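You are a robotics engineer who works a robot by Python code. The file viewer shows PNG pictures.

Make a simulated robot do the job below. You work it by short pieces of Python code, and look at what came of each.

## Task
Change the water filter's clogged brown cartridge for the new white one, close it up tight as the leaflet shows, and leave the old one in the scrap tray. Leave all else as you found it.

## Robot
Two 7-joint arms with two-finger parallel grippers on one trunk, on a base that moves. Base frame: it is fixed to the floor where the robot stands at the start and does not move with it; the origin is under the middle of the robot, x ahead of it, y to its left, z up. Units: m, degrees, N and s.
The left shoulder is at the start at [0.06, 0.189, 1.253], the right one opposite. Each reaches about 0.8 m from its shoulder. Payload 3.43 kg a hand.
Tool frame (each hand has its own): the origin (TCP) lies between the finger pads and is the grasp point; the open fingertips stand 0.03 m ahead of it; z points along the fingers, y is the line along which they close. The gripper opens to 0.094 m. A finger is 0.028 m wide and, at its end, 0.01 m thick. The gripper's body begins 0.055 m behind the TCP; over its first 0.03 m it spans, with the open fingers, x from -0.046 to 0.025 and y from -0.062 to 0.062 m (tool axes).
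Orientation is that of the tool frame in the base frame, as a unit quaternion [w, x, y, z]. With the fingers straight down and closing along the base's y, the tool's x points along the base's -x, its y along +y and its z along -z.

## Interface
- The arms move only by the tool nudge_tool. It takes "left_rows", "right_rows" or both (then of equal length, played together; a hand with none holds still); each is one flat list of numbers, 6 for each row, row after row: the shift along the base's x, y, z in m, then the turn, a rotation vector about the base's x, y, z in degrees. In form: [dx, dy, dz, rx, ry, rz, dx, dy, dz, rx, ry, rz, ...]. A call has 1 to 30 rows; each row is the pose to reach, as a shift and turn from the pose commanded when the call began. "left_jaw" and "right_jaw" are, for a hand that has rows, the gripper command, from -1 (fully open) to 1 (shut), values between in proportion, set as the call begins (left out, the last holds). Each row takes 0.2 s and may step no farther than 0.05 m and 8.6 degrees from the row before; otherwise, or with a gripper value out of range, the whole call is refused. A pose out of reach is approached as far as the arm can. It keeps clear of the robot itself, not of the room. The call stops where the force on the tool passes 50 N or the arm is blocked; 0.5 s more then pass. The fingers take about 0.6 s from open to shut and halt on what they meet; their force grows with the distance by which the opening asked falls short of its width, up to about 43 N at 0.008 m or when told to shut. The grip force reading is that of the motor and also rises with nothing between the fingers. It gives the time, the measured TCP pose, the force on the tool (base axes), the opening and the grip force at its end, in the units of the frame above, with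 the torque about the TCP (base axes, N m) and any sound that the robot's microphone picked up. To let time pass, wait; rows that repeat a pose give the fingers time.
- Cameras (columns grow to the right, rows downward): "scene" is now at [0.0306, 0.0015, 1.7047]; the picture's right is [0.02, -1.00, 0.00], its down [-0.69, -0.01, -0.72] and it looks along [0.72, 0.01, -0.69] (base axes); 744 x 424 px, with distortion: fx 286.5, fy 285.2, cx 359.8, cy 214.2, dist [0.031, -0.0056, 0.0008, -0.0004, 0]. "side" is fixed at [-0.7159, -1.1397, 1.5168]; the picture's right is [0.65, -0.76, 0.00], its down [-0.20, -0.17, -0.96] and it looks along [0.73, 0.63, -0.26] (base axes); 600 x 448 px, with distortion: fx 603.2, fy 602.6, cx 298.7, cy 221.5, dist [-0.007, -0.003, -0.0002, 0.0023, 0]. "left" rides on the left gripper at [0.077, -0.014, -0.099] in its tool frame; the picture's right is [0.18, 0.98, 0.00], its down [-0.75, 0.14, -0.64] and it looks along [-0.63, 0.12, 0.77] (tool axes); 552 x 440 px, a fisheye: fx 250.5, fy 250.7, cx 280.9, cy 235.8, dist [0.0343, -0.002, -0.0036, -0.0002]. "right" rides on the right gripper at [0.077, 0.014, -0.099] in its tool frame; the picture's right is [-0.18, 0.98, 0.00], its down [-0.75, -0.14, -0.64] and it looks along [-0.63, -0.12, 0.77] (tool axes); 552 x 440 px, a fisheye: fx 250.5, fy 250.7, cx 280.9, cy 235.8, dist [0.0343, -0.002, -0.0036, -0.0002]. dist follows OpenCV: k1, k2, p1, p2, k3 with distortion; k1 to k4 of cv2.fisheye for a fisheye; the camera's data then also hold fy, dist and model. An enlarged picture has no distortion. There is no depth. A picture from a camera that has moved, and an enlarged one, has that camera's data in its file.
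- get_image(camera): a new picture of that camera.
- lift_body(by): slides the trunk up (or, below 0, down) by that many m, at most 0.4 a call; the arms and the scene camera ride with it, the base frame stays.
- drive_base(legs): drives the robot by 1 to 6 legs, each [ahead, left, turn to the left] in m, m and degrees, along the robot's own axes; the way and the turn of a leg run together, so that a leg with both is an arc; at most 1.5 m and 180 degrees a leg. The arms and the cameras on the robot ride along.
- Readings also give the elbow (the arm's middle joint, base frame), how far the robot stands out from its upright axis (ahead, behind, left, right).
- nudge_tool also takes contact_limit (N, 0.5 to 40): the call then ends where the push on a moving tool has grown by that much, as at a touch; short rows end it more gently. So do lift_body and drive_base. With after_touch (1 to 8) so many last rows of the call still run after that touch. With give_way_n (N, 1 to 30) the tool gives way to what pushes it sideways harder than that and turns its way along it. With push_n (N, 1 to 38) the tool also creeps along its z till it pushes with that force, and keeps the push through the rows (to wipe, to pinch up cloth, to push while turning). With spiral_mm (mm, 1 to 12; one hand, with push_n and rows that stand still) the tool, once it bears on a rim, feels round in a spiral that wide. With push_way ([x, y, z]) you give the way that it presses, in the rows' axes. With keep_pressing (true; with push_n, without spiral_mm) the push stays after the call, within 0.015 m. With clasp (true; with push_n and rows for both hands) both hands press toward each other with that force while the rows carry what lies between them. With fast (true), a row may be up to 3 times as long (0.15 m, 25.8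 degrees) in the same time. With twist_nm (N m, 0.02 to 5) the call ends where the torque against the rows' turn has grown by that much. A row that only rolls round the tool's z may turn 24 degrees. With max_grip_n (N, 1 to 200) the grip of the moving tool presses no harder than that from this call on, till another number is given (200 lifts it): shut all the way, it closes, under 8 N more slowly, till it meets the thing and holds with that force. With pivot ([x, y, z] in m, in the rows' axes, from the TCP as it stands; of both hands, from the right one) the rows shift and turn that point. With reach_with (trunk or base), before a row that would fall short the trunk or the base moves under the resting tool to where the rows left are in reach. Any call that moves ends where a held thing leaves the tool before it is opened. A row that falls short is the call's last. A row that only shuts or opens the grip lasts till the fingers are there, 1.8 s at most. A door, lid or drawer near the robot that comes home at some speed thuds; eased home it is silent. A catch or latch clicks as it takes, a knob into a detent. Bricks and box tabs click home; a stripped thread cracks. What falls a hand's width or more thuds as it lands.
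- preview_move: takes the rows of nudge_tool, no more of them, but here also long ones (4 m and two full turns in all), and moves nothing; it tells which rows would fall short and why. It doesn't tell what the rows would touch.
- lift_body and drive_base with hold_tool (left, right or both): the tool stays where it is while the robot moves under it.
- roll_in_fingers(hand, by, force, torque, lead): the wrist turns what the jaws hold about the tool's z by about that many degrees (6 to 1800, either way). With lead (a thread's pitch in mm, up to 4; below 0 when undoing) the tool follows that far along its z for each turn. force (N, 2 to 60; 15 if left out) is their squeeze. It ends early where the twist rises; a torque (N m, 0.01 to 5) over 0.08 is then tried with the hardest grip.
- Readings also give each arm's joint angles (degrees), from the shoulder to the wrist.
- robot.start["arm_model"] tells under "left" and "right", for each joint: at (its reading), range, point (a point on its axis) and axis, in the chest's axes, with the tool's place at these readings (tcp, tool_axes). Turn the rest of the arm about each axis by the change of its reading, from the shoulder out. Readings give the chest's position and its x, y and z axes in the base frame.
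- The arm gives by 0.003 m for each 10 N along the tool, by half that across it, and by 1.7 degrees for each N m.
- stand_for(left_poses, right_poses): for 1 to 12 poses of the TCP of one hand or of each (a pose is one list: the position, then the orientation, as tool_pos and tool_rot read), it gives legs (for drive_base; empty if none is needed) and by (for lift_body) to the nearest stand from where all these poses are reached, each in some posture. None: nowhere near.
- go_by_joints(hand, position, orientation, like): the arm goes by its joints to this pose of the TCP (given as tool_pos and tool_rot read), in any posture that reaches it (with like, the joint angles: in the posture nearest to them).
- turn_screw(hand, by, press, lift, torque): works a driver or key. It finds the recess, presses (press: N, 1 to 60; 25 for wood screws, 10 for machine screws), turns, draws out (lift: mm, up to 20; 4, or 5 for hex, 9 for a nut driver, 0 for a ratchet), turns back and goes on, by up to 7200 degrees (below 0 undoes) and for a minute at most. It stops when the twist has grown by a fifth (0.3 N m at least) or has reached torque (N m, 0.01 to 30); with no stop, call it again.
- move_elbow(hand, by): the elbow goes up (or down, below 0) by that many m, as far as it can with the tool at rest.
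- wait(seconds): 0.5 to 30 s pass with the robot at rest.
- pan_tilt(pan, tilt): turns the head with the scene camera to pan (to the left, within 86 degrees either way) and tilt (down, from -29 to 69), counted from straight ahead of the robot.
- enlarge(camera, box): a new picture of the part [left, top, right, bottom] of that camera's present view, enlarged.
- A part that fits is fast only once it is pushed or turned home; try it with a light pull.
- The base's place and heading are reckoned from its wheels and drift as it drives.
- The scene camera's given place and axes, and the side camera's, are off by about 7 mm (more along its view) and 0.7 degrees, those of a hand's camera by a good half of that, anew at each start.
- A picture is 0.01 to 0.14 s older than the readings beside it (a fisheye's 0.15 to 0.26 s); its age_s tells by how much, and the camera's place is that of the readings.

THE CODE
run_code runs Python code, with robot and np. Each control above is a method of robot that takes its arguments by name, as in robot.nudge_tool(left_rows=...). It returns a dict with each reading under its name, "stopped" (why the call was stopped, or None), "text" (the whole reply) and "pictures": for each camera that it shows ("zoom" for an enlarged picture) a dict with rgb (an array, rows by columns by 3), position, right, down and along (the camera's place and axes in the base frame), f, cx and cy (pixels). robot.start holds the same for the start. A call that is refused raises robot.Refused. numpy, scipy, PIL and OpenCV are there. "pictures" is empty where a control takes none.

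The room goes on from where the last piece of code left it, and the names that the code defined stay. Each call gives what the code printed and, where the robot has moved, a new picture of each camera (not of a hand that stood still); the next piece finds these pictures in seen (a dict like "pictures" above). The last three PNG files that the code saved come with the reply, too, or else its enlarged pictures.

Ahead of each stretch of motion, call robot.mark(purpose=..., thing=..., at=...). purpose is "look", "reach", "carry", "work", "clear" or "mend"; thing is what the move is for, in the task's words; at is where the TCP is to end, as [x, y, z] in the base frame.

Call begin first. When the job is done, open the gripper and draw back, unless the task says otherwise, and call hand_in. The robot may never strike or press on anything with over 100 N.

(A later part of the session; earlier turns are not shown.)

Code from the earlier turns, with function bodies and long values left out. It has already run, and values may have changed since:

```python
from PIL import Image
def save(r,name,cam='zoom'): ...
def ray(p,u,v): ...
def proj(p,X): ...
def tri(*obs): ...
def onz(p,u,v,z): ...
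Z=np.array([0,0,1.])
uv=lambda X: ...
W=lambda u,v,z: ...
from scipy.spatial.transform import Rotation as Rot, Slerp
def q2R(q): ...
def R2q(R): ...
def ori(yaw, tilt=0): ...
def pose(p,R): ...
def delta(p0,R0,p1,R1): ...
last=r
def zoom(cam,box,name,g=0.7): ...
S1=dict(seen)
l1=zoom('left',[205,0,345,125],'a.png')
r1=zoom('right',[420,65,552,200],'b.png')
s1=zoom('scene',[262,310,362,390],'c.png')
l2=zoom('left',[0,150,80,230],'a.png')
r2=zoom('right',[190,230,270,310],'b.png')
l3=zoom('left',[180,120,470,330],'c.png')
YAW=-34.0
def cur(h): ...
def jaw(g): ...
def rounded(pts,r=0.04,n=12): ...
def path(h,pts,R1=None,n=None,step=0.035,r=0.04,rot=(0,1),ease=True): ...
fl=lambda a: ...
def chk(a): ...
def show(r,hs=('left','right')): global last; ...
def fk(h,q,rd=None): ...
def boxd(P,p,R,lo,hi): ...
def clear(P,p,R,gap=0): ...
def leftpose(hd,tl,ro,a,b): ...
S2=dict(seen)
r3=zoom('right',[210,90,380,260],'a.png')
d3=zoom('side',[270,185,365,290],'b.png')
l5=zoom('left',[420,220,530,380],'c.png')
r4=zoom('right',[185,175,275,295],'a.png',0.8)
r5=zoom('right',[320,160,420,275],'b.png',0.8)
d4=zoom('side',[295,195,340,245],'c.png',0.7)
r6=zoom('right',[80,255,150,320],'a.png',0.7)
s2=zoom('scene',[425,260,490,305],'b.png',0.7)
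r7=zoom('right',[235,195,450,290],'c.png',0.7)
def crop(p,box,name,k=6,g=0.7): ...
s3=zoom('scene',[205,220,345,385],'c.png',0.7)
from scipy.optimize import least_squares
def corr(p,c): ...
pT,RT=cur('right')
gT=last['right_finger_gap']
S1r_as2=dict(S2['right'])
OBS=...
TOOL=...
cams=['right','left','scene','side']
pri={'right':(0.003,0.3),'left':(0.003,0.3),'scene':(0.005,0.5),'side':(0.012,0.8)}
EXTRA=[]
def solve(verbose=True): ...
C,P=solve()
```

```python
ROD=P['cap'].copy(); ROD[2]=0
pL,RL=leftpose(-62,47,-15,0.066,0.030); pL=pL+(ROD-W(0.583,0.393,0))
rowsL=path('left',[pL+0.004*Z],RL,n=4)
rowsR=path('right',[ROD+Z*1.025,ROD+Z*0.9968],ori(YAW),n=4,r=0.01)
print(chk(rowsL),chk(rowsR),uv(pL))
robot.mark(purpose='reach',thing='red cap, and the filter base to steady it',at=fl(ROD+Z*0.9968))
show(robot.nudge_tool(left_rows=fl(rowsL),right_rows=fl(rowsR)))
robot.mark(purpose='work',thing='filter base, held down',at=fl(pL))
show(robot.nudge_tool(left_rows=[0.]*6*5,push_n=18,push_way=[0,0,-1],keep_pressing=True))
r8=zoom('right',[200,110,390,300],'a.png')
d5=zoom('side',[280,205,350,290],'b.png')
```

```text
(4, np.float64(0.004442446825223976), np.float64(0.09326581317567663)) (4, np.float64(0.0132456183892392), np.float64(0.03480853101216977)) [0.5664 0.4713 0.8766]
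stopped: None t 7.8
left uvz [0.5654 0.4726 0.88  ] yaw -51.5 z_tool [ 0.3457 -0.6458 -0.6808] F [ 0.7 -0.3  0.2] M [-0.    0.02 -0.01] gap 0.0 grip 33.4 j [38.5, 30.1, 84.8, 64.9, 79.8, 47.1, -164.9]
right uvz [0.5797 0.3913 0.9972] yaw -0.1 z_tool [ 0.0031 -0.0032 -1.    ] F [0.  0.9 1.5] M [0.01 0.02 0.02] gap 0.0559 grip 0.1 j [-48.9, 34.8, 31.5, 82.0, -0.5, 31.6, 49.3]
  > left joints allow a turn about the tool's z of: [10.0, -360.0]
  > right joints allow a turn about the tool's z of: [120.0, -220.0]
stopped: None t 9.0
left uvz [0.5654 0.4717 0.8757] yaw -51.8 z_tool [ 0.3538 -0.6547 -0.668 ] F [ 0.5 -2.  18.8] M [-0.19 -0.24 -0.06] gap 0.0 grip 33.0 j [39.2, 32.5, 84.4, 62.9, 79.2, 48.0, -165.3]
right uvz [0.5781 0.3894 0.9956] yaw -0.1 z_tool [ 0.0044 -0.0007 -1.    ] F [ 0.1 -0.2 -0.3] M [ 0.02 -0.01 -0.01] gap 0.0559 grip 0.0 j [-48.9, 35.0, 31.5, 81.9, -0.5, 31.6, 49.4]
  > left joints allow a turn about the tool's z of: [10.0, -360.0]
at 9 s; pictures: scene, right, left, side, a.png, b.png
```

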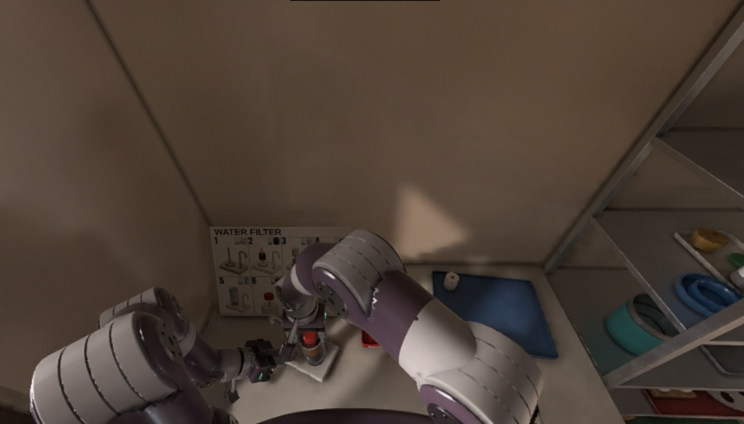

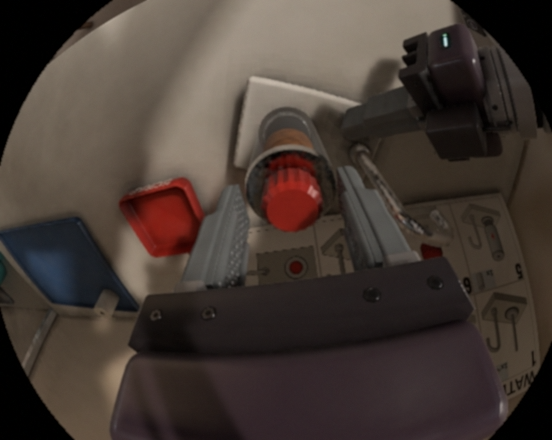

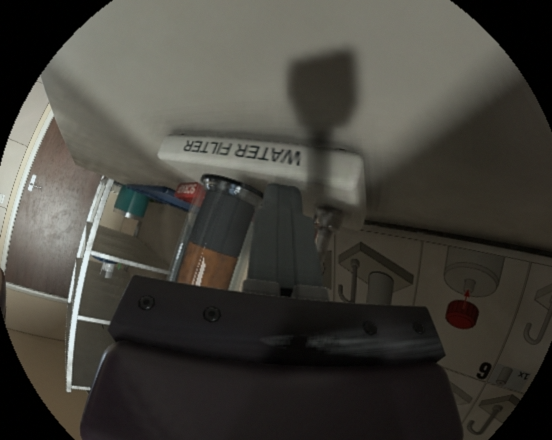

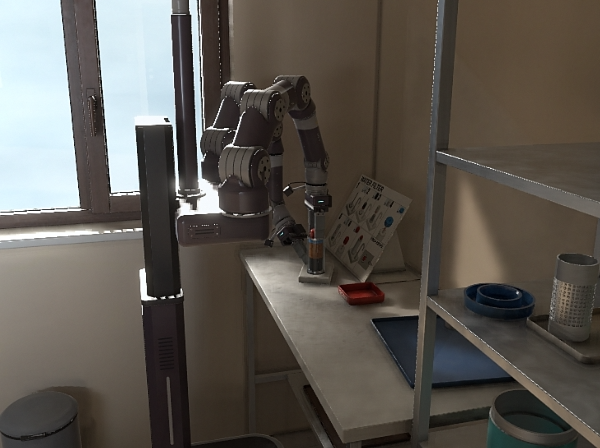

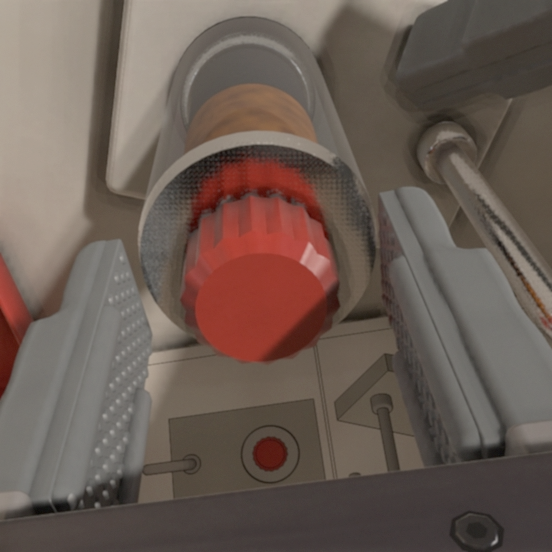

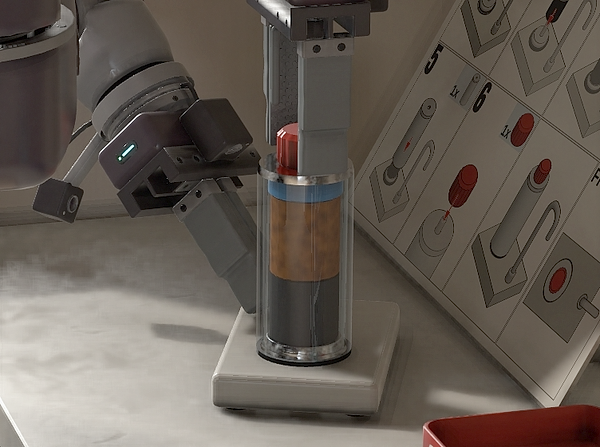

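```python
cr=lambda p:corr(p,C['right']); cs=lambda p:corr(p,C['side']); ch=lambda p:corr(p,C['scene']); cl=lambda p:corr(p,C['left'])
print('cap by hand cam',uv(onz(cr(r8),261,307,0.9832)),'tool',uv(cur('right')[0]))
OBS+=[('cap','right',r8,261,307,1.5),('dot','right',r8,270,454,1.5)]
C,P=solve(False);print(uv(P['cap']))
d=P['cap']-cur('right')[0]; d[2]=0; print(d)
robot.mark(purpose='work',thing='red cap, unscrewing',at=fl(P['cap']*[1,1,0]+Z*0.9956))
show(robot.nudge_tool(right_rows=fl([list(d)+[0,0,0]]*3),right_jaw=1.0),['right'])
show(robot.nudge_tool(right_rows=fl([[0,0,0,0,0,a] for a in (4,10,20,30)]),twist_nm=1.2))
r9=zoom('right',[200,110,390,300],'a.png')
d6=zoom('side',[280,205,350,290],'b.png')
```

```text
cap by hand cam [0.5798 0.3904 0.9832] tool [0.5781 0.3894 0.9956]
[0.5789 0.3904 0.9835]
[0.0013 0.0003 0.    ]
stopped: None t 10.0
right uvz [0.5783 0.3898 0.996 ] yaw -0.3 z_tool [ 0.0037 -0.0052 -1.    ] F [-1.   0.9  2.6] M [-0.35  0.13  0.  ] gap 0.0328 grip 43.1 j [-48.9, 35.1, 31.4, 81.7, -0.5, 31.8, 49.4]
  > right joints allow a turn about the tool's z of: [120.0, -220.0]
stopped: None t 11.4
left uvz [0.5654 0.4717 0.8757] yaw -51.8 z_tool [ 0.3538 -0.6547 -0.668 ] F [ 0.7 -1.9 18.5] M [-0.17 -0.15  0.  ] gap 0.0 grip 33.8 j [39.2, 32.5, 84.5, 62.9, 79.2, 48.0, -165.3]
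right uvz [0.5782 0.3899 0.9961] yaw 30.2 z_tool [ 0.0055 -0.0013 -1.    ] F [-0.9  1.  -0.4] M [ 0.04  0.   -0.03] gap 0.0328 grip 42.9 j [-48.9, 34.9, 31.4, 81.9, -0.4, 31.5, 18.9]
  > right joints allow a turn about the tool's z of: [150.0, -190.0]
at 11 s; pictures: scene, right, side, a.png, b.png
```

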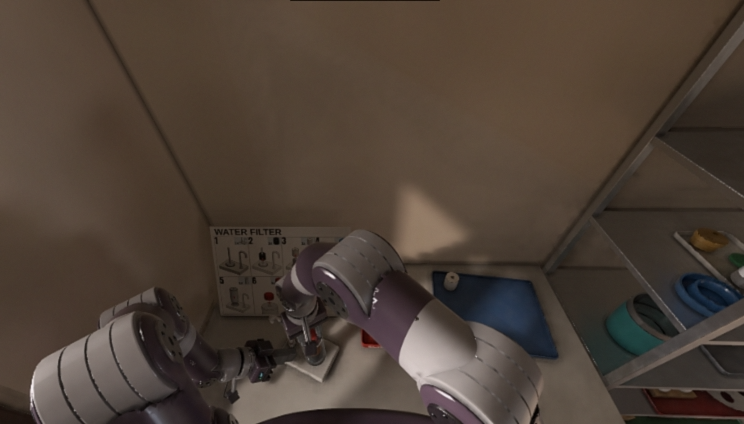

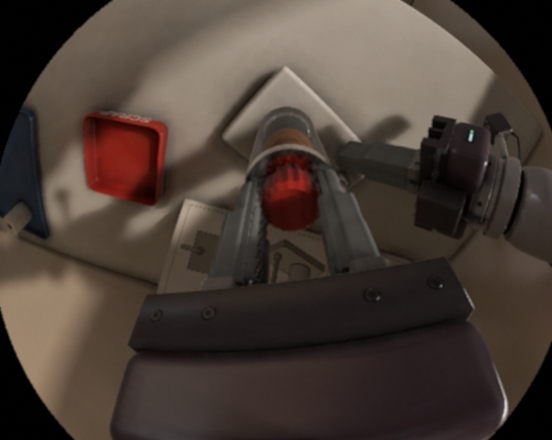

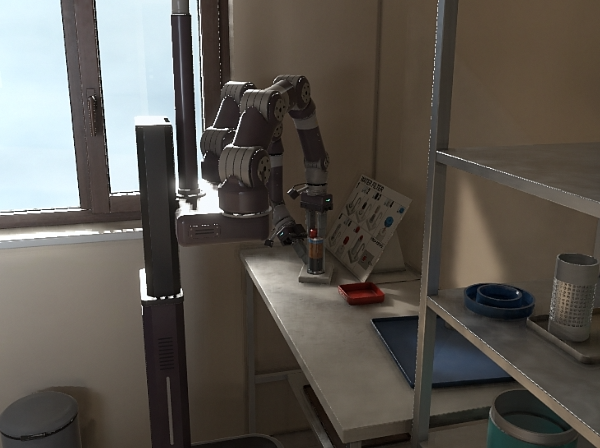

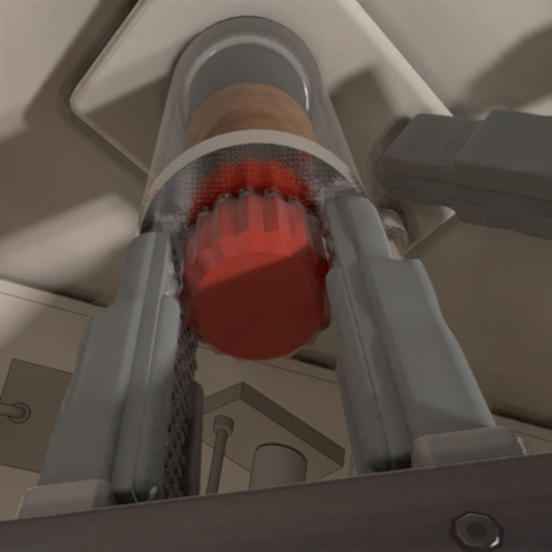

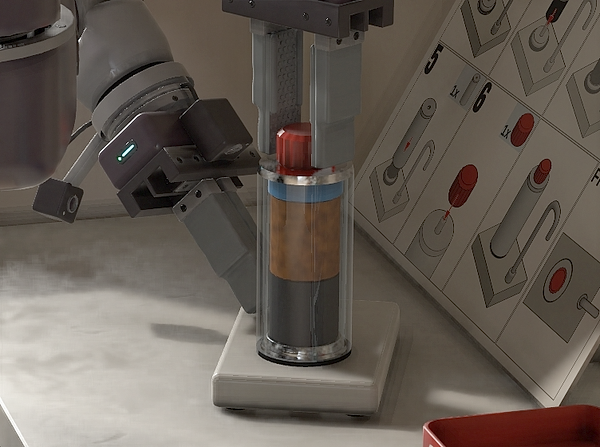

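```python
OBS+=[('cap','right',r9,256,306,2.5)]
r=robot.roll_in_fingers(hand='right',by=-360,force=25,lead=-2.0)
show(r)
r10=zoom('right',[200,110,390,300],'a.png')
d7=zoom('side',[280,205,350,290],'b.png')
```

```text
stopped: None t 44.2
left uvz [0.5653 0.4718 0.8757] yaw -51.8 z_tool [ 0.3538 -0.6547 -0.668 ] F [ 1.4 -1.1 17.4] M [-0.15 -0.23 -0.03] gap 0.0 grip 32.8 j [39.2, 32.5, 84.5, 62.9, 79.2, 47.9, -165.3]
right uvz [0.5799 0.3908 0.9986] yaw 30.6 z_tool [ 0.01   -0.0008 -1.    ] F [ 0.8 -0.1  0.6] M [-0.02 -0.02  0.  ] gap 0.0508 grip 0.0 j [-49.0, 34.6, 31.4, 82.1, -0.8, 31.6, 19.0]
  > fingers rolled: -360.0
  > strokes: 4
at 44 s; pictures: scene, right, side, a.png, b.png
```

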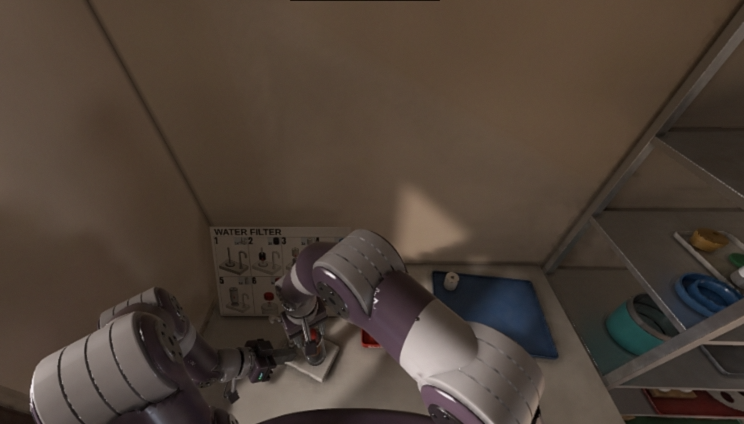

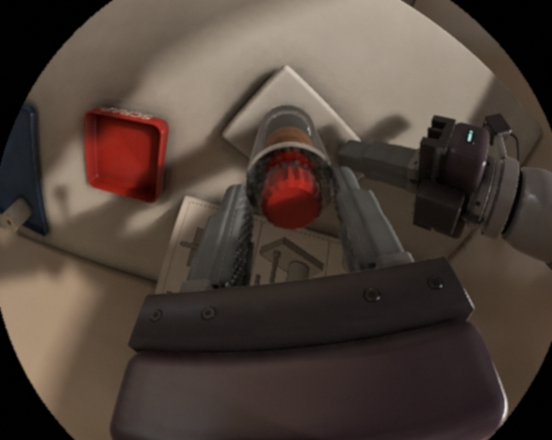

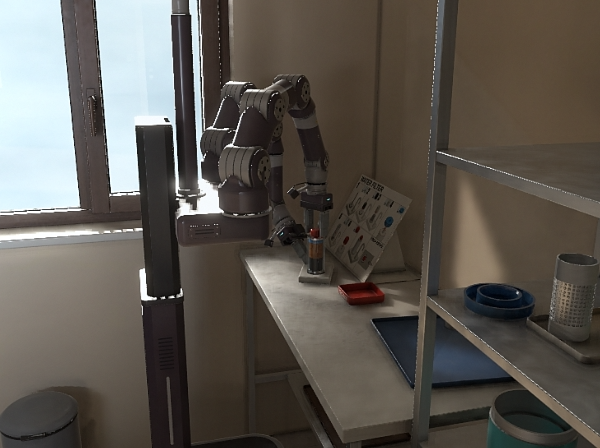

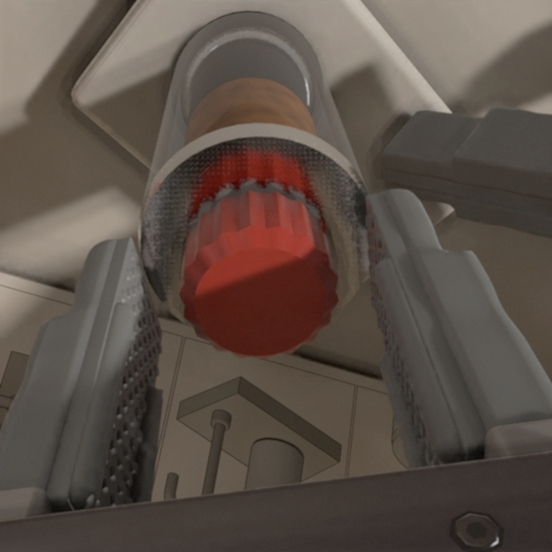

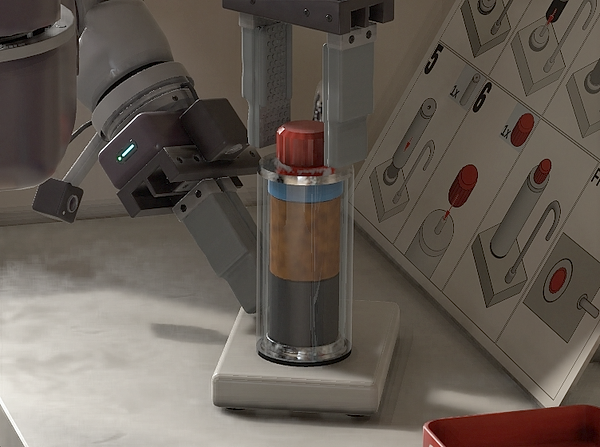

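```python
def side_by(ps,box,name,k=6,g=0.6):
    ims=[Image.fromarray((255*(p['rgb']/255.)**g).astype(np.uint8)).crop(box) for p in ps]
    w,h=ims[0].size; out=Image.new('RGB',(w*k*len(ims),h*k))
    for i,im in enumerate(ims): out.paste(im.resize((w*k,h*k),Image.BICUBIC),(i*w*k,0))
    out.save(name)
side_by([d5,d6,d7],(255,110,345,205),'a.png',5)
for d in (d5,d6,d7):
    a=d['rgb'][110:185,288:298].astype(float).mean(1); red=a[:,0]-a[:,1]
    print(np.round(red[5:25]).astype(int), np.round(red[45:70]).astype(int))
print(d7['f'])
```

```text
[ 3  3  3  3  3  3  5 14 30 47 56 58 58 59 59 59 59 61 65 70] [31 29 27 26 26 25 25 25 24 23 22 19 16 17 22 29 34 36 38 36 28 17 12 13 15]
[ 4  4  4  4  4  4  5  8 14 19 23 25 27 30 31 33 34 40 52 65] [43 42 41 39 37 36 34 32 30 29 27 24 21 21 25 31 36 40 42 40 30 18 12 12 15]
[ 8  8  8  8 10 13 19 24 28 30 32 34 38 46 55 64 71 76 78 79] [44 43 42 40 39 37 36 33 30 28 25 25 29 32 31 30 30 34 39 38 29 18 13 14 16]
3166.0
at 44 s; pictures: a.png
```

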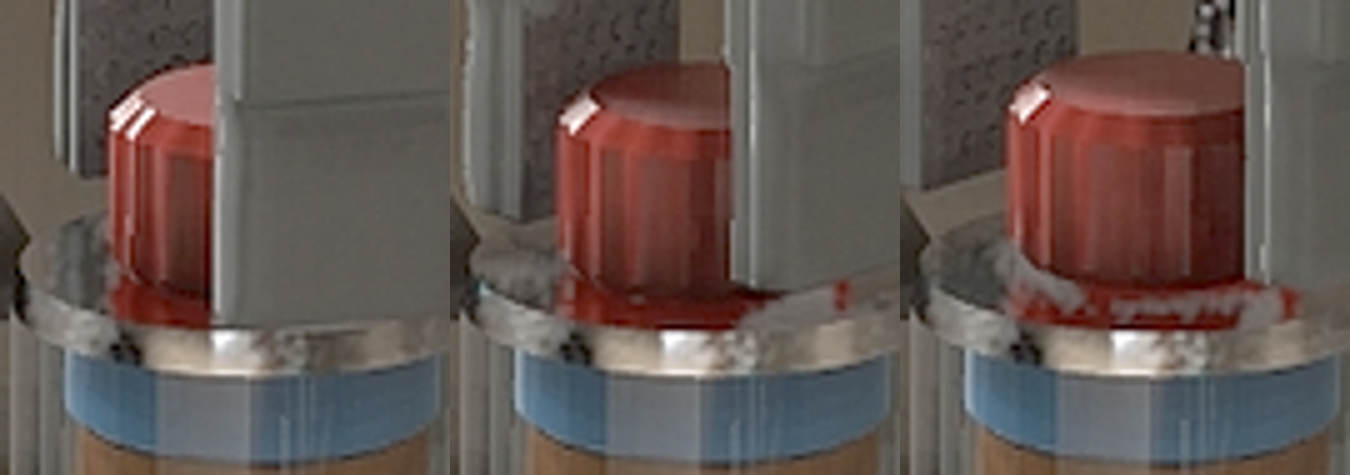

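```python
import datetime
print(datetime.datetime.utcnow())
r=robot.roll_in_fingers(hand='right',by=-1800,force=20,lead=-1.5)
show(r)
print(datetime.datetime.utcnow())
r11=zoom('right',[200,110,390,300],'a.png')
d8=zoom('side',[280,205,350,290],'b.png')
```

```text
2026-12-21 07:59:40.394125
stopped: None t 105.4
left uvz [0.5653 0.4719 0.8757] yaw -51.8 z_tool [ 0.3519 -0.6534 -0.6703] F [ 0.3 -1.2 17.2] M [-0.15 -0.21  0.  ] gap 0.0 grip 33.2 j [39.2, 32.5, 84.5, 62.9, 79.2, 47.9, -165.3]
right uvz [0.5792 0.3906 1.003 ] yaw 200.3 z_tool [ 0.0018  0.0009 -1.    ] F [ 0.9 -0.6 -0.3] M [ 0.02 -0.06 -0.02] gap 0.0508 grip 0.1 j [-48.9, 34.0, 31.4, 82.6, 0.0, 31.6, -151.7]
  > fingers rolled: -890.0
  > strokes: 6
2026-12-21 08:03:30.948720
at 105 s; pictures: scene, right, side, a.png, b.png
```

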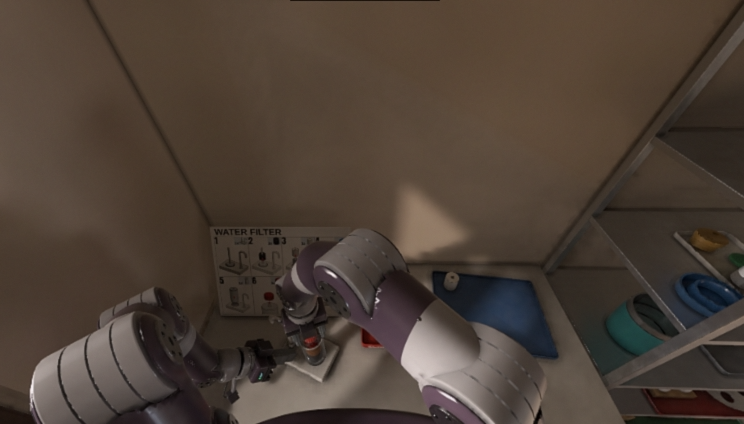

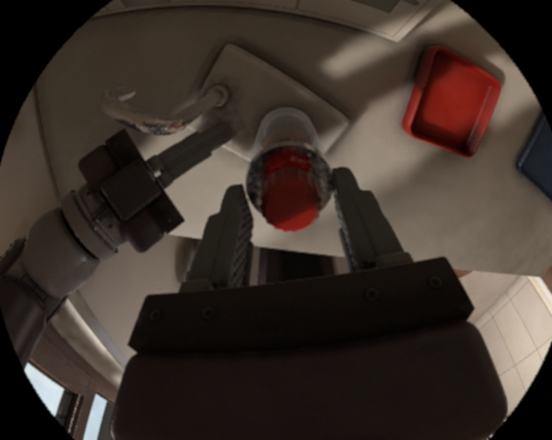

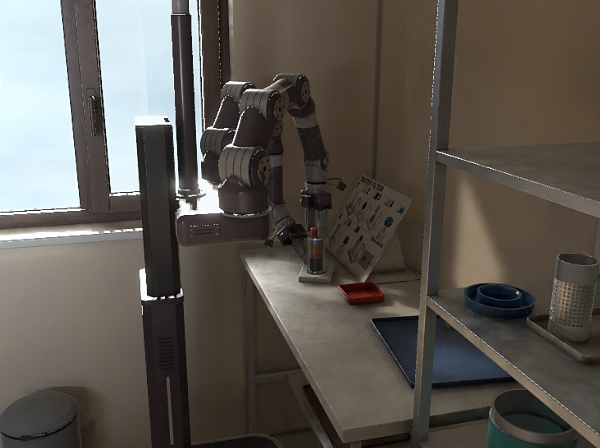

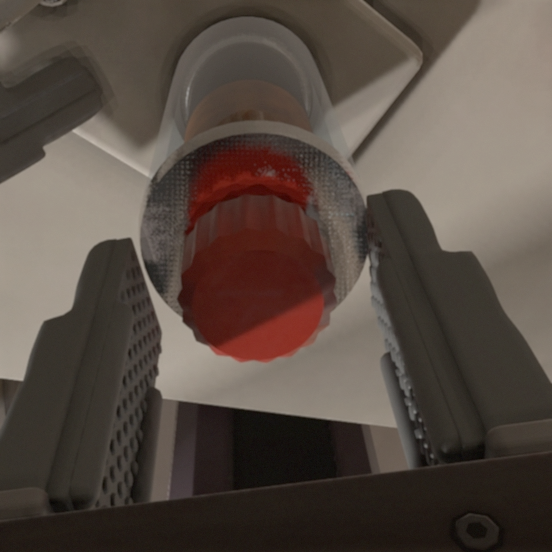

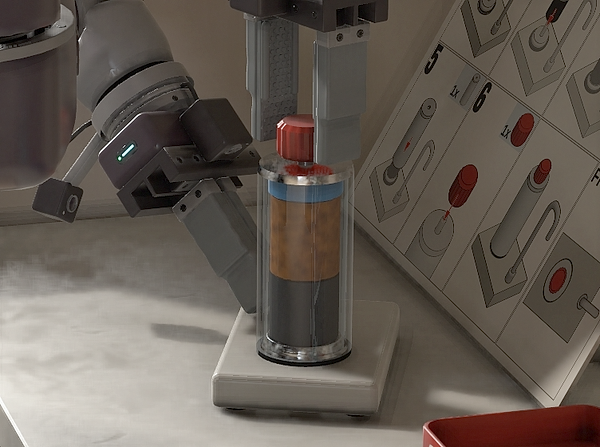

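```python
print(r['text'][-400:])
OBS+=[('dot','right',r8,270,454,50)]
print('cap by hand cam at yaw 200',uv(onz(cr(r11),257,309,0.9885)))
r=robot.roll_in_fingers(hand='right',by=-900,force=20,lead=-1.5)
show(r)
r12=zoom('right',[200,110,390,300],'a.png')
d9=zoom('side',[280,205,350,290],'b.png')
```

```text
9, 34.0, 31.4, 82.6, 0.0, 31.6, -151.7]
right_elbow: [0.5308, -0.0426, 1.417]
trunk travel left (down, up): [-0.824, 0.166]
robot x, y, heading: [0.3447, 0.0835, -34.2]
stands out: [0.439, 0.256, 0.407, 0.28]
chest position: [0.3458, 0.0832, 1.2513]
chest axes: [[0.8278, -0.561, -0.0001], [0.561, 0.8278, -0.0007], [0.0005, 0.0005, 1.0]]
head pan, tilt: [0.9, 43.7]
fingers rolled: -890.0
strokes: 6
cap by hand cam at yaw 200 [0.5771 0.3923 0.9885]
stopped: it has come off its thread and is still held t 121.9
left uvz [0.5653 0.4719 0.8757] yaw -51.8 z_tool [ 0.3519 -0.6534 -0.6703] F [ 0.2 -0.6 17.1] M [-0.18 -0.18 -0.01] gap 0.0 grip 34.0 j [39.2, 32.5, 84.5, 62.9, 79.2, 47.9, -165.3]
right uvz [0.5794 0.3919 1.0089] yaw 200.4 z_tool [ 0.0009  0.0027 -1.    ] F [ 1.5 -1.   0.3] M [-0.03 -0.03 -0.03] gap 0.033 grip 16.4 j [-48.7, 33.5, 31.1, 82.6, 0.1, 32.5, -152.0]
  > fingers rolled: -180.0
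  > strokes: 2
  > stopped: it has come off its thread and is still held
at 122 s; pictures: scene, right, side, a.png, b.png
```

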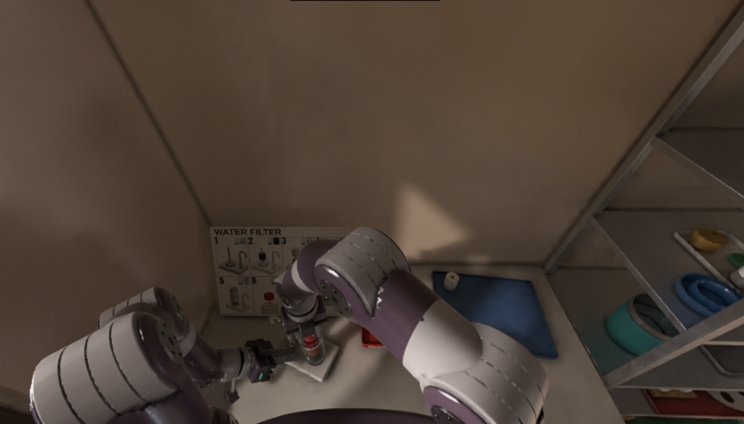

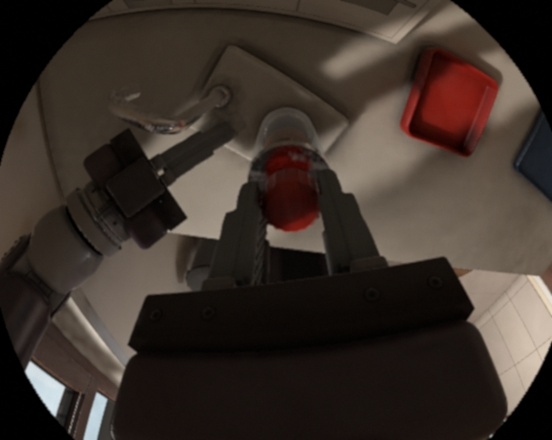

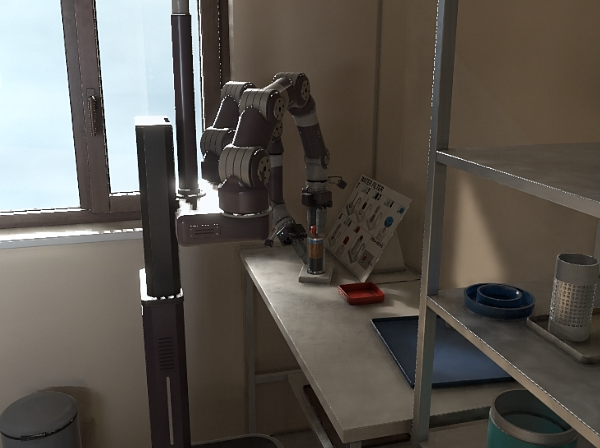

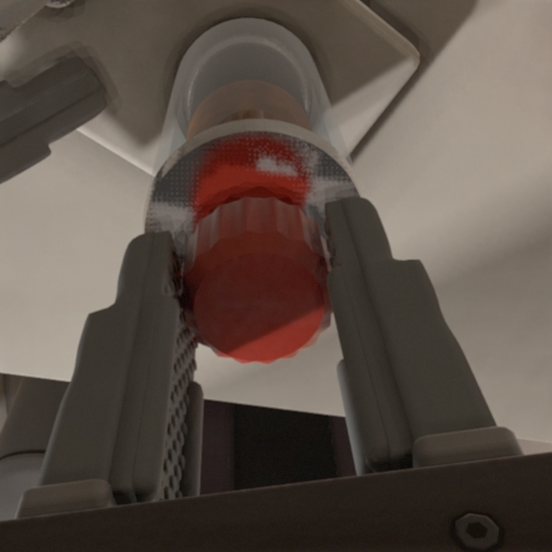

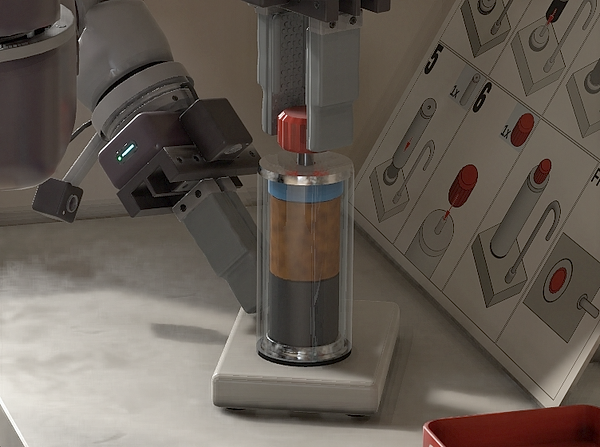

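```python
ROD=W(0.5786,0.3912,0)
CAPP=W(0.668,-0.02,0)
p,R=cur('right')
def go(rows,h='right',**k):
    c=chk(rows); assert c[0]<=30 and c[1]<=0.05 and c[2]<=8.6,c
    t=robot.preview_move(**{h+'_rows':fl(rows)})['text']
    assert t.startswith('every'),t
    r=robot.nudge_tool(**{h+'_rows':fl(rows)},**k); show(r,[h]); return r
def cat(*segs):
    return np.vstack(segs)
def path2(first,pts,R1,n,r=0.05,rot=(0,1),h='right'):
    # a straight, slow first part (list of shifts), then a flowing path
    global last
    p0,R0=cur(h); keep=last
    f=np.array([list(x)+[0,0,0] for x in first],float)
    last=dict(last); last[h+'_tool_pos']=p0+f[-1,:3]
    a=path(h,pts,R1,n=n,r=r,rot=rot); last=keep
    a[:,:3]+=f[-1,:3]
    return cat(f,a)
rows=path2([Z*0.004,Z*0.012],[p+Z*0.035,CAPP+Z*0.97,CAPP+Z*0.872],ori(YAW+90),n=17,r=[0.02,0.09],rot=(0.03,0.9))
print(chk(rows))
for w in rows: print(uv(p+w[:3]),w[5].round())
robot.mark(purpose='carry',thing='red cap, to the blue tray',at=fl(CAPP+Z*0.864))
go(rows)
show(robot.nudge_tool(right_rows=fl([[0,0,-0.003*i,0,0,0] for i in range(1,7)]),contact_limit=2.5),['right'])
r13=zoom('right',[200,110,390,300],'a.png')
d10=zoom('side',[280,205,350,290],'b.png')
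```

```text
(19, np.float64(0.03763423207529523), np.float64(7.467647999706999))
[0.5794 0.3919 1.0129] 0.0
[0.5794 0.3919 1.0209] 0.0
[0.5803 0.3877 1.0375] -4.0
[0.5848 0.3668 1.0394] -11.0
[0.5903 0.3414 1.0348] -19.0
[0.5964 0.3127 1.0297] -26.0
[0.6032 0.2813 1.0241] -34.0
[0.6104 0.2478 1.018 ] -41.0
[0.6179 0.2127 1.0118] -48.0
[0.6257 0.1768 1.0053] -56.0
[0.6335 0.1405 0.9988] -63.0
[0.6412 0.1046 0.9924] -71.0
[0.6487 0.0696 0.9861] -78.0
[0.6558 0.0368 0.9769] -86.0
[0.6616 0.0099 0.9597] -93.0
[ 0.6654 -0.008   0.9364] -101.0
[ 0.6673 -0.0168  0.9117] -108.0
[ 0.6679 -0.0196  0.8896] -110.0
[ 0.668 -0.02   0.872] -110.0
stopped: None t 126.3
right uvz [ 0.6694 -0.0224  0.8724] yaw 90.1 z_tool [ 0.0035 -0.0019 -1.    ] F [ 0.1 -0.8  0.2] M [ 0.01 -0.   -0.04] gap 0.0326 grip 41.5 j [14.3, 48.1, 39.6, 77.8, -0.2, 14.3, -104.4]
  > right joints allow a turn about the tool's z of: [270.0, -70.0]
stopped: stopped in row 6 (right hand): the force on the tool changed by as much as was asked; the commanded pose now lies on the row's line, as far along as the tool got t 128.0
right uvz [ 0.6692 -0.0229  0.8592] yaw 90.2 z_tool [ 0.0018 -0.0009 -1.    ] F [ 0.1 -0.2 -0.3] M [ 0.    0.   -0.02] gap 0.0326 grip 41.5 j [14.3, 50.4, 39.6, 76.1, -0.2, 13.6, -104.4]
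  > right joints allow a turn about the tool's z of: [270.0, -70.0]
  > stopped in row 6 (right hand): the force on the tool changed by as much as was asked; the commanded pose now lies on the row's line, as far along as the tool got
at 128 s; pictures: scene, right, side, a.png, b.png
```

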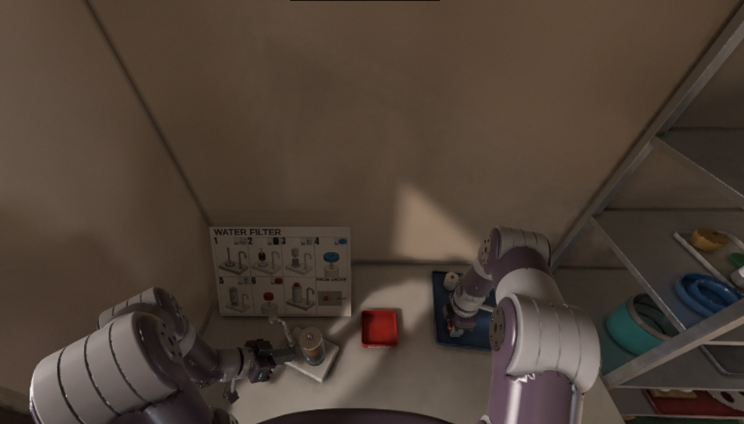

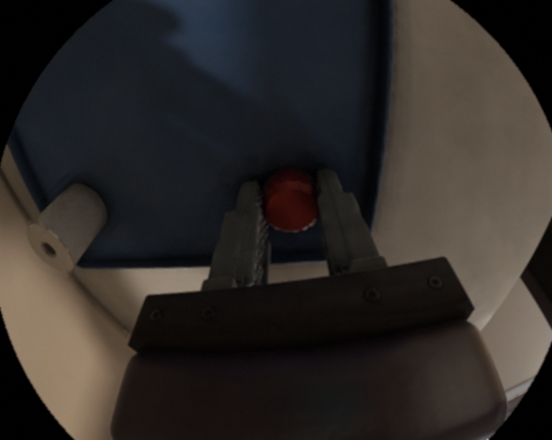

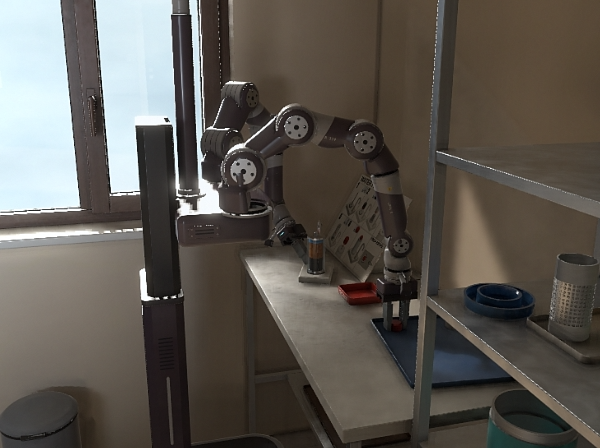

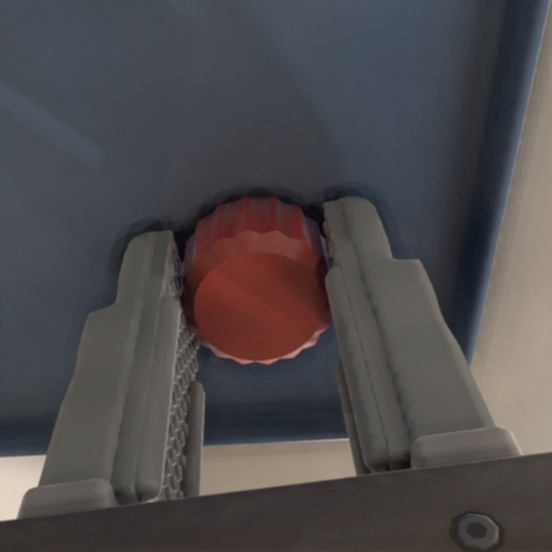

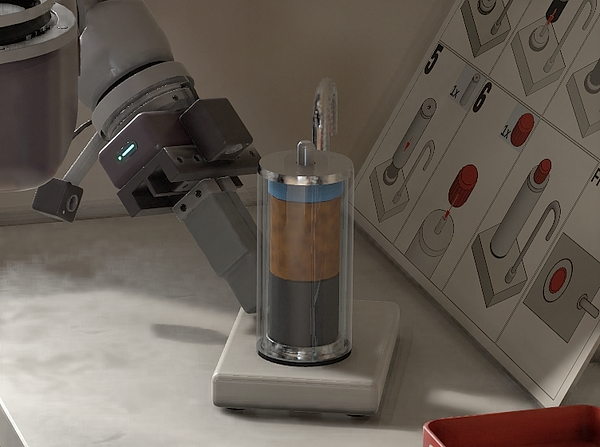

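```python
capPose=cur('right')
r14=zoom('right',[15,170,125,290],'a.png')
s4=zoom('scene',[285,315,345,375],'b.png')
d11=zoom('side',[295,215,340,280],'c.png')
```

```text
at 128 s; pictures: a.png, b.png, c.png
```

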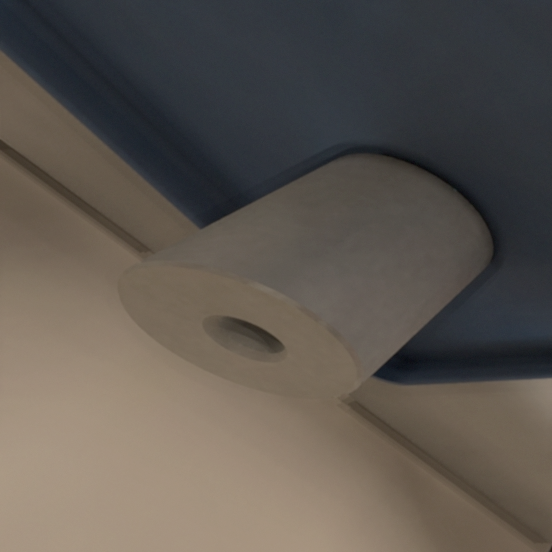

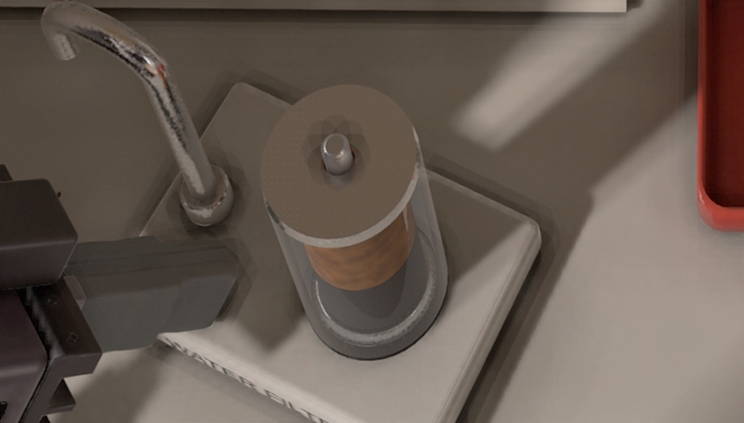

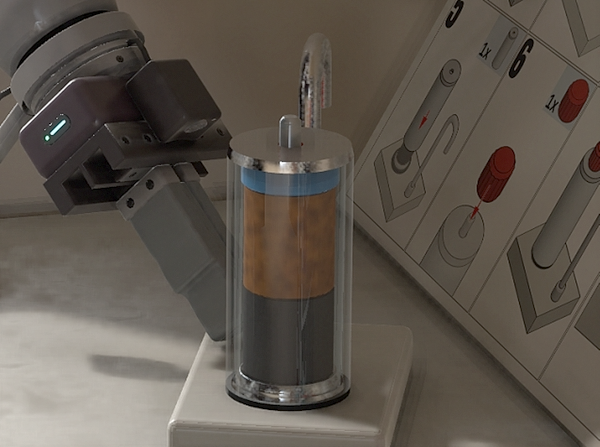

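```python
OBS=OBS[:-1]
OBS+=[('white','right',r14,244,338,2.5),('rod','scene',s4,336,142,2),('rod','side',d11,290,118,1.5),('htop','scene',s4,340,161,2),('htop','side',d11,291,144,1.5)]
C,P=solve()
def zon(p,u,v,rad):
    # height where the ray meets the near side of a cylinder round the rod
    o,d=ray(p,u,v); q=(o-ROD)[:2]; e=d[:2]; t=-(q@e)/(e@e); t-=rad/np.linalg.norm(e); return (o+d*t)[2]
for n,v,rad in [('rod top',118,0),('housing top front',162,0.0277),('lid bottom',173,0.0277),('washer bottom',195,0.022),('brown bottom',298,0.021),('black bottom',385,0.021),('gasket bottom',410,0.0285)]: print(n,round(zon(cs(d11),290,v,rad),4))
YH=YAW-8
robot.mark(purpose='clear',thing='red cap',at=fl(capPose[0]+Z*0.04))
show(robot.nudge_tool(right_rows=[0.]*6*2,right_jaw=jaw(0.056)),['right'])
p,R=cur('right')
rows=path2([Z*0.008,Z*0.025],[p+Z*0.10,ROD+Z*1.075,ROD+Z*1.022],ori(YH),n=17,r=[0.07,0.06],rot=(0.0,0.85))
print(chk(rows))
for w in rows: print(uv(p+w[:3]),w[5].round())
robot.mark(purpose='reach',thing='clear housing',at=fl(ROD+Z*0.955))
go(rows,right_jaw=jaw(0.074))
r15=zoom('right',[200,90,390,280],'a.png')
```

```text
cost 22.53237067955978 109 finger [0.0136 0.0009 0.0302]
right [-6.8978  1.2326  0.5487] [-0.2445  0.1732  0.1988]
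left [-0.0116 -3.4391 -2.3785] [0.1992 0.0895 0.0008]
scene [ 4.529   5.0278 -1.4327] [-0.0108 -0.0564  0.2438]
side [ 0.4031  0.1794 -4.4626] [-0.2651  0.1638 -0.1815]
arrow6 [0.725  0.555  0.8634] [0.0014 0.0009 0.0014]
cap [0.5791 0.3903 0.9831] [0.0005 0.0004 0.0011]
dot [0.7376 0.3736 0.8796] [0.0008 0.0008 0.0014]
foot [0.6124 0.4641 0.847 ] [0.0017 0.0009 0.0047]
htop [0.5787 0.3906 0.962 ] [0.0012 0.0009 0.0014]
rod [0.5791 0.3907 0.9748] [0.0012 0.0009 0.0014]
white [ 0.8249 -0.0451  0.8736] [0.0012 0.0007 0.0015]
[-0.2 -0.1  0.3 -0.9  0.9  0.7  0.8  1.1  0.6  0.3  0.4 -0.2 -0.1  0.2 -0.7  0.8  0.4 -0.3 -0.2  0.1  0.2  0.3 -0.5  0.4  0.1 -0.   0.6  1.3  0.1
  0.2 -0.7 -0.4  0.  -0.4 -0.5 -0.8 -0.5 -0.3 -0.4 -1.9  1.1  0.4 -0.   0.  -0.2 -0.1 -0.1 -0.  -0.2 -1.  -0.5 -2.   0.1  0.9  0.3 -0.  -0.2  0.8
  0.8 -0.3  0.1 -0.3 -0.3  0.1  0.2 -1.1  0.  -0.3 -1.  -0.1  0.2 -1.6 -0.2  0.9 -0.2  0.6  0.9  0.9 -0.3 -0.2 -0.7 -0. ]
rod top 0.9744
housing top front 0.9619
lid bottom 0.9566
washer bottom 0.9444
brown bottom 0.8945
black bottom 0.8521
gasket bottom 0.8426
stopped: None t 129.4
right uvz [ 0.6707 -0.0208  0.858 ] yaw 90.2 z_tool [ 0.0018 -0.0009 -1.    ] F [ 0.  -0.4  0.3] M [-0.02 -0.03 -0.01] gap 0.0554 grip 0.1 j [14.0, 50.6, 39.5, 76.0, -0.2, 13.7, -104.2]
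  > right joints allow a turn about the tool's z of: [270.0, -70.0]
(19, np.float64(0.03814974692473195), np.float64(6.7962419904075055))
[ 0.6707 -0.0208  0.866 ] 0.0
[ 0.6707 -0.0208  0.883 ] 0.0
[ 0.6706 -0.0202  0.9008] -7.0
[ 0.6696 -0.0157  0.9229] -14.0
[ 0.6668 -0.0033  0.9463] -20.0
[0.6618 0.019  0.9657] -27.0
[0.6551 0.049  0.9778] -34.0
[0.6477 0.0822 0.9872] -41.0
[0.6399 0.1168 0.9971] -48.0
[0.632  0.1524 1.0072] -54.0
[0.624  0.1883 1.0174] -61.0
[0.616  0.2239 1.0275] -68.0
[0.6082 0.2586 1.0373] -75.0
[0.6008 0.2918 1.0468] -82.0
[0.5939 0.3229 1.0556] -88.0
[0.5875 0.3516 1.0623] -95.0
[0.5818 0.3768 1.0577] -98.0
[0.5791 0.3891 1.0397] -98.0
[0.5786 0.3912 1.022 ] -98.0
stopped: None t 134.2
right uvz [0.5773 0.3916 1.0214] yaw -8.1 z_tool [-0.0067  0.0026 -1.    ] F [-0.4  0.7  0.6] M [ 0.    0.01 -0.01] gap 0.0734 grip 0.2 j [-49.0, 31.7, 30.6, 83.2, 0.5, 34.5, 56.5]
  > right joints allow a turn about the tool's z of: [110.0, -230.0]
at 134 s; pictures: scene, right, side, a.png
```

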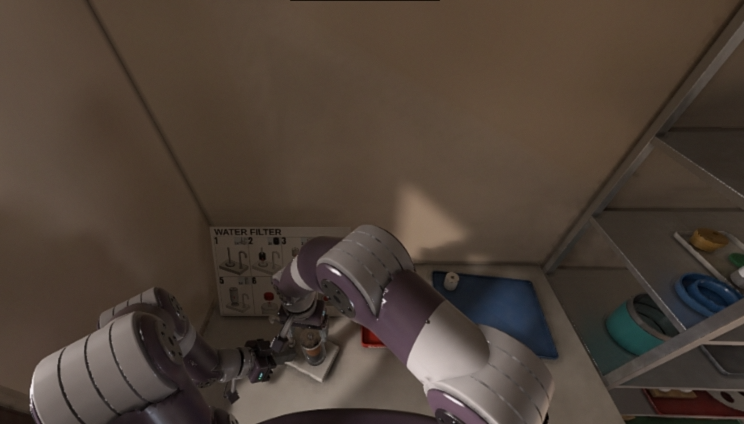

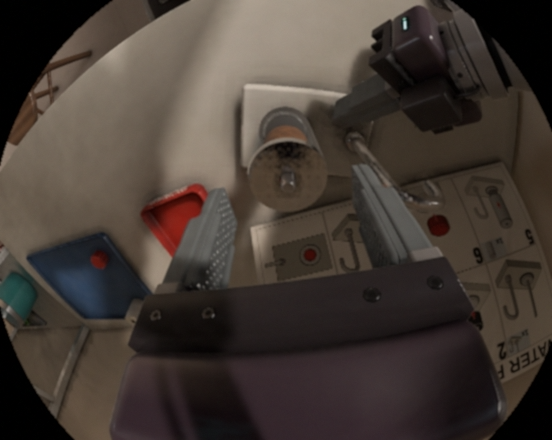

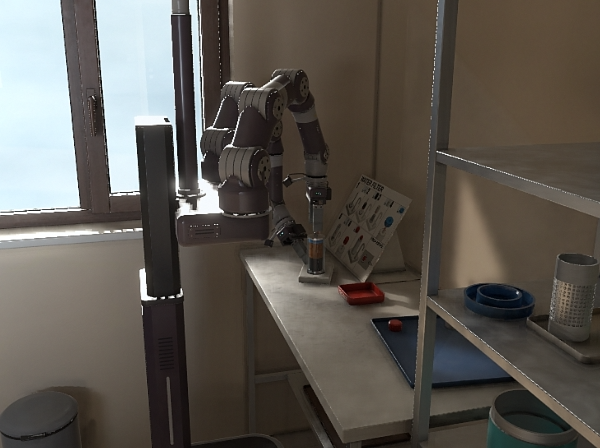

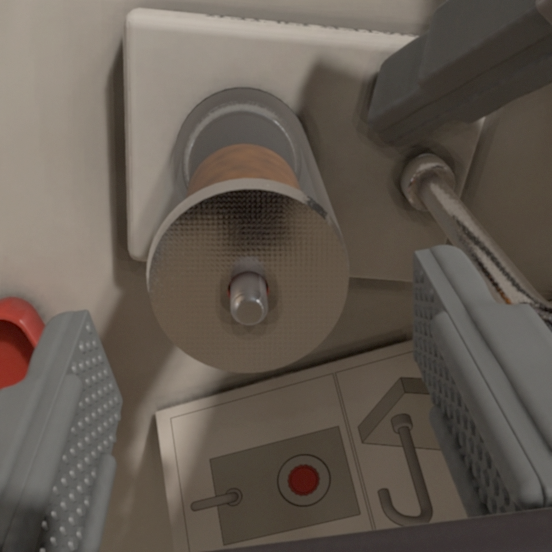

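```python
print(uv(onz(cr(r15),249,309,0.9746)),uv(onz(cr(r15),248,286,0.962)))
OBS+=[('rod','right',r15,249,309,1.5),('dot','right',r15,303,480,1.5)]
C,P=solve(False); print(uv(P['rod']),uv(P['cap']))
ROD=W(0.5790,0.3908,0)
rows=path('right',[ROD+Z*1.0,ROD+Z*0.955],ori(YH),n=4,r=0.01)
go(np.vstack([rows,rows[-1:]]))
show(robot.nudge_tool(right_rows=[0.]*6*2,right_jaw=1.0,max_grip_n=20))
r16=zoom('right',[200,110,390,300],'a.png')
d12=zoom('side',[280,205,350,290],'b.png')
```

```text
[0.5797 0.3895 0.9746] [0.5793 0.3897 0.962 ]
[0.5791 0.3898 0.9753] [0.5791 0.3902 0.9831]
stopped: None t 135.5
right uvz [0.5785 0.3911 0.9546] yaw -8.1 z_tool [ 0.0019  0.0004 -1.    ] F [-0.1  0.8  0.5] M [-0.02 -0.03  0.  ] gap 0.0734 grip 0.0 j [-49.0, 40.7, 33.1, 78.6, -0.2, 27.6, 57.1]
  > right joints allow a turn about the tool's z of: [110.0, -230.0]
stopped: None t 137.0
left uvz [0.5652 0.472  0.8757] yaw -51.8 z_tool [ 0.3531 -0.6546 -0.6684] F [ 0.8 -2.7 16.4] M [-0.18 -0.21  0.  ] gap 0.0 grip 33.4 j [39.3, 32.5, 84.5, 62.8, 79.1, 48.0, -165.3]
right uvz [0.5789 0.3907 0.9547] yaw -8.2 z_tool [ 0.  0. -1.] F [ 0.1 -0.1  0.9] M [0.01 0.04 0.01] gap 0.0576 grip 16.8 j [-48.8, 40.7, 33.0, 78.5, 0.0, 27.8, 56.9]
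  > right joints allow a turn about the tool's z of: [110.0, -230.0]
at 137 s; pictures: scene, right, side, a.png, b.png
```

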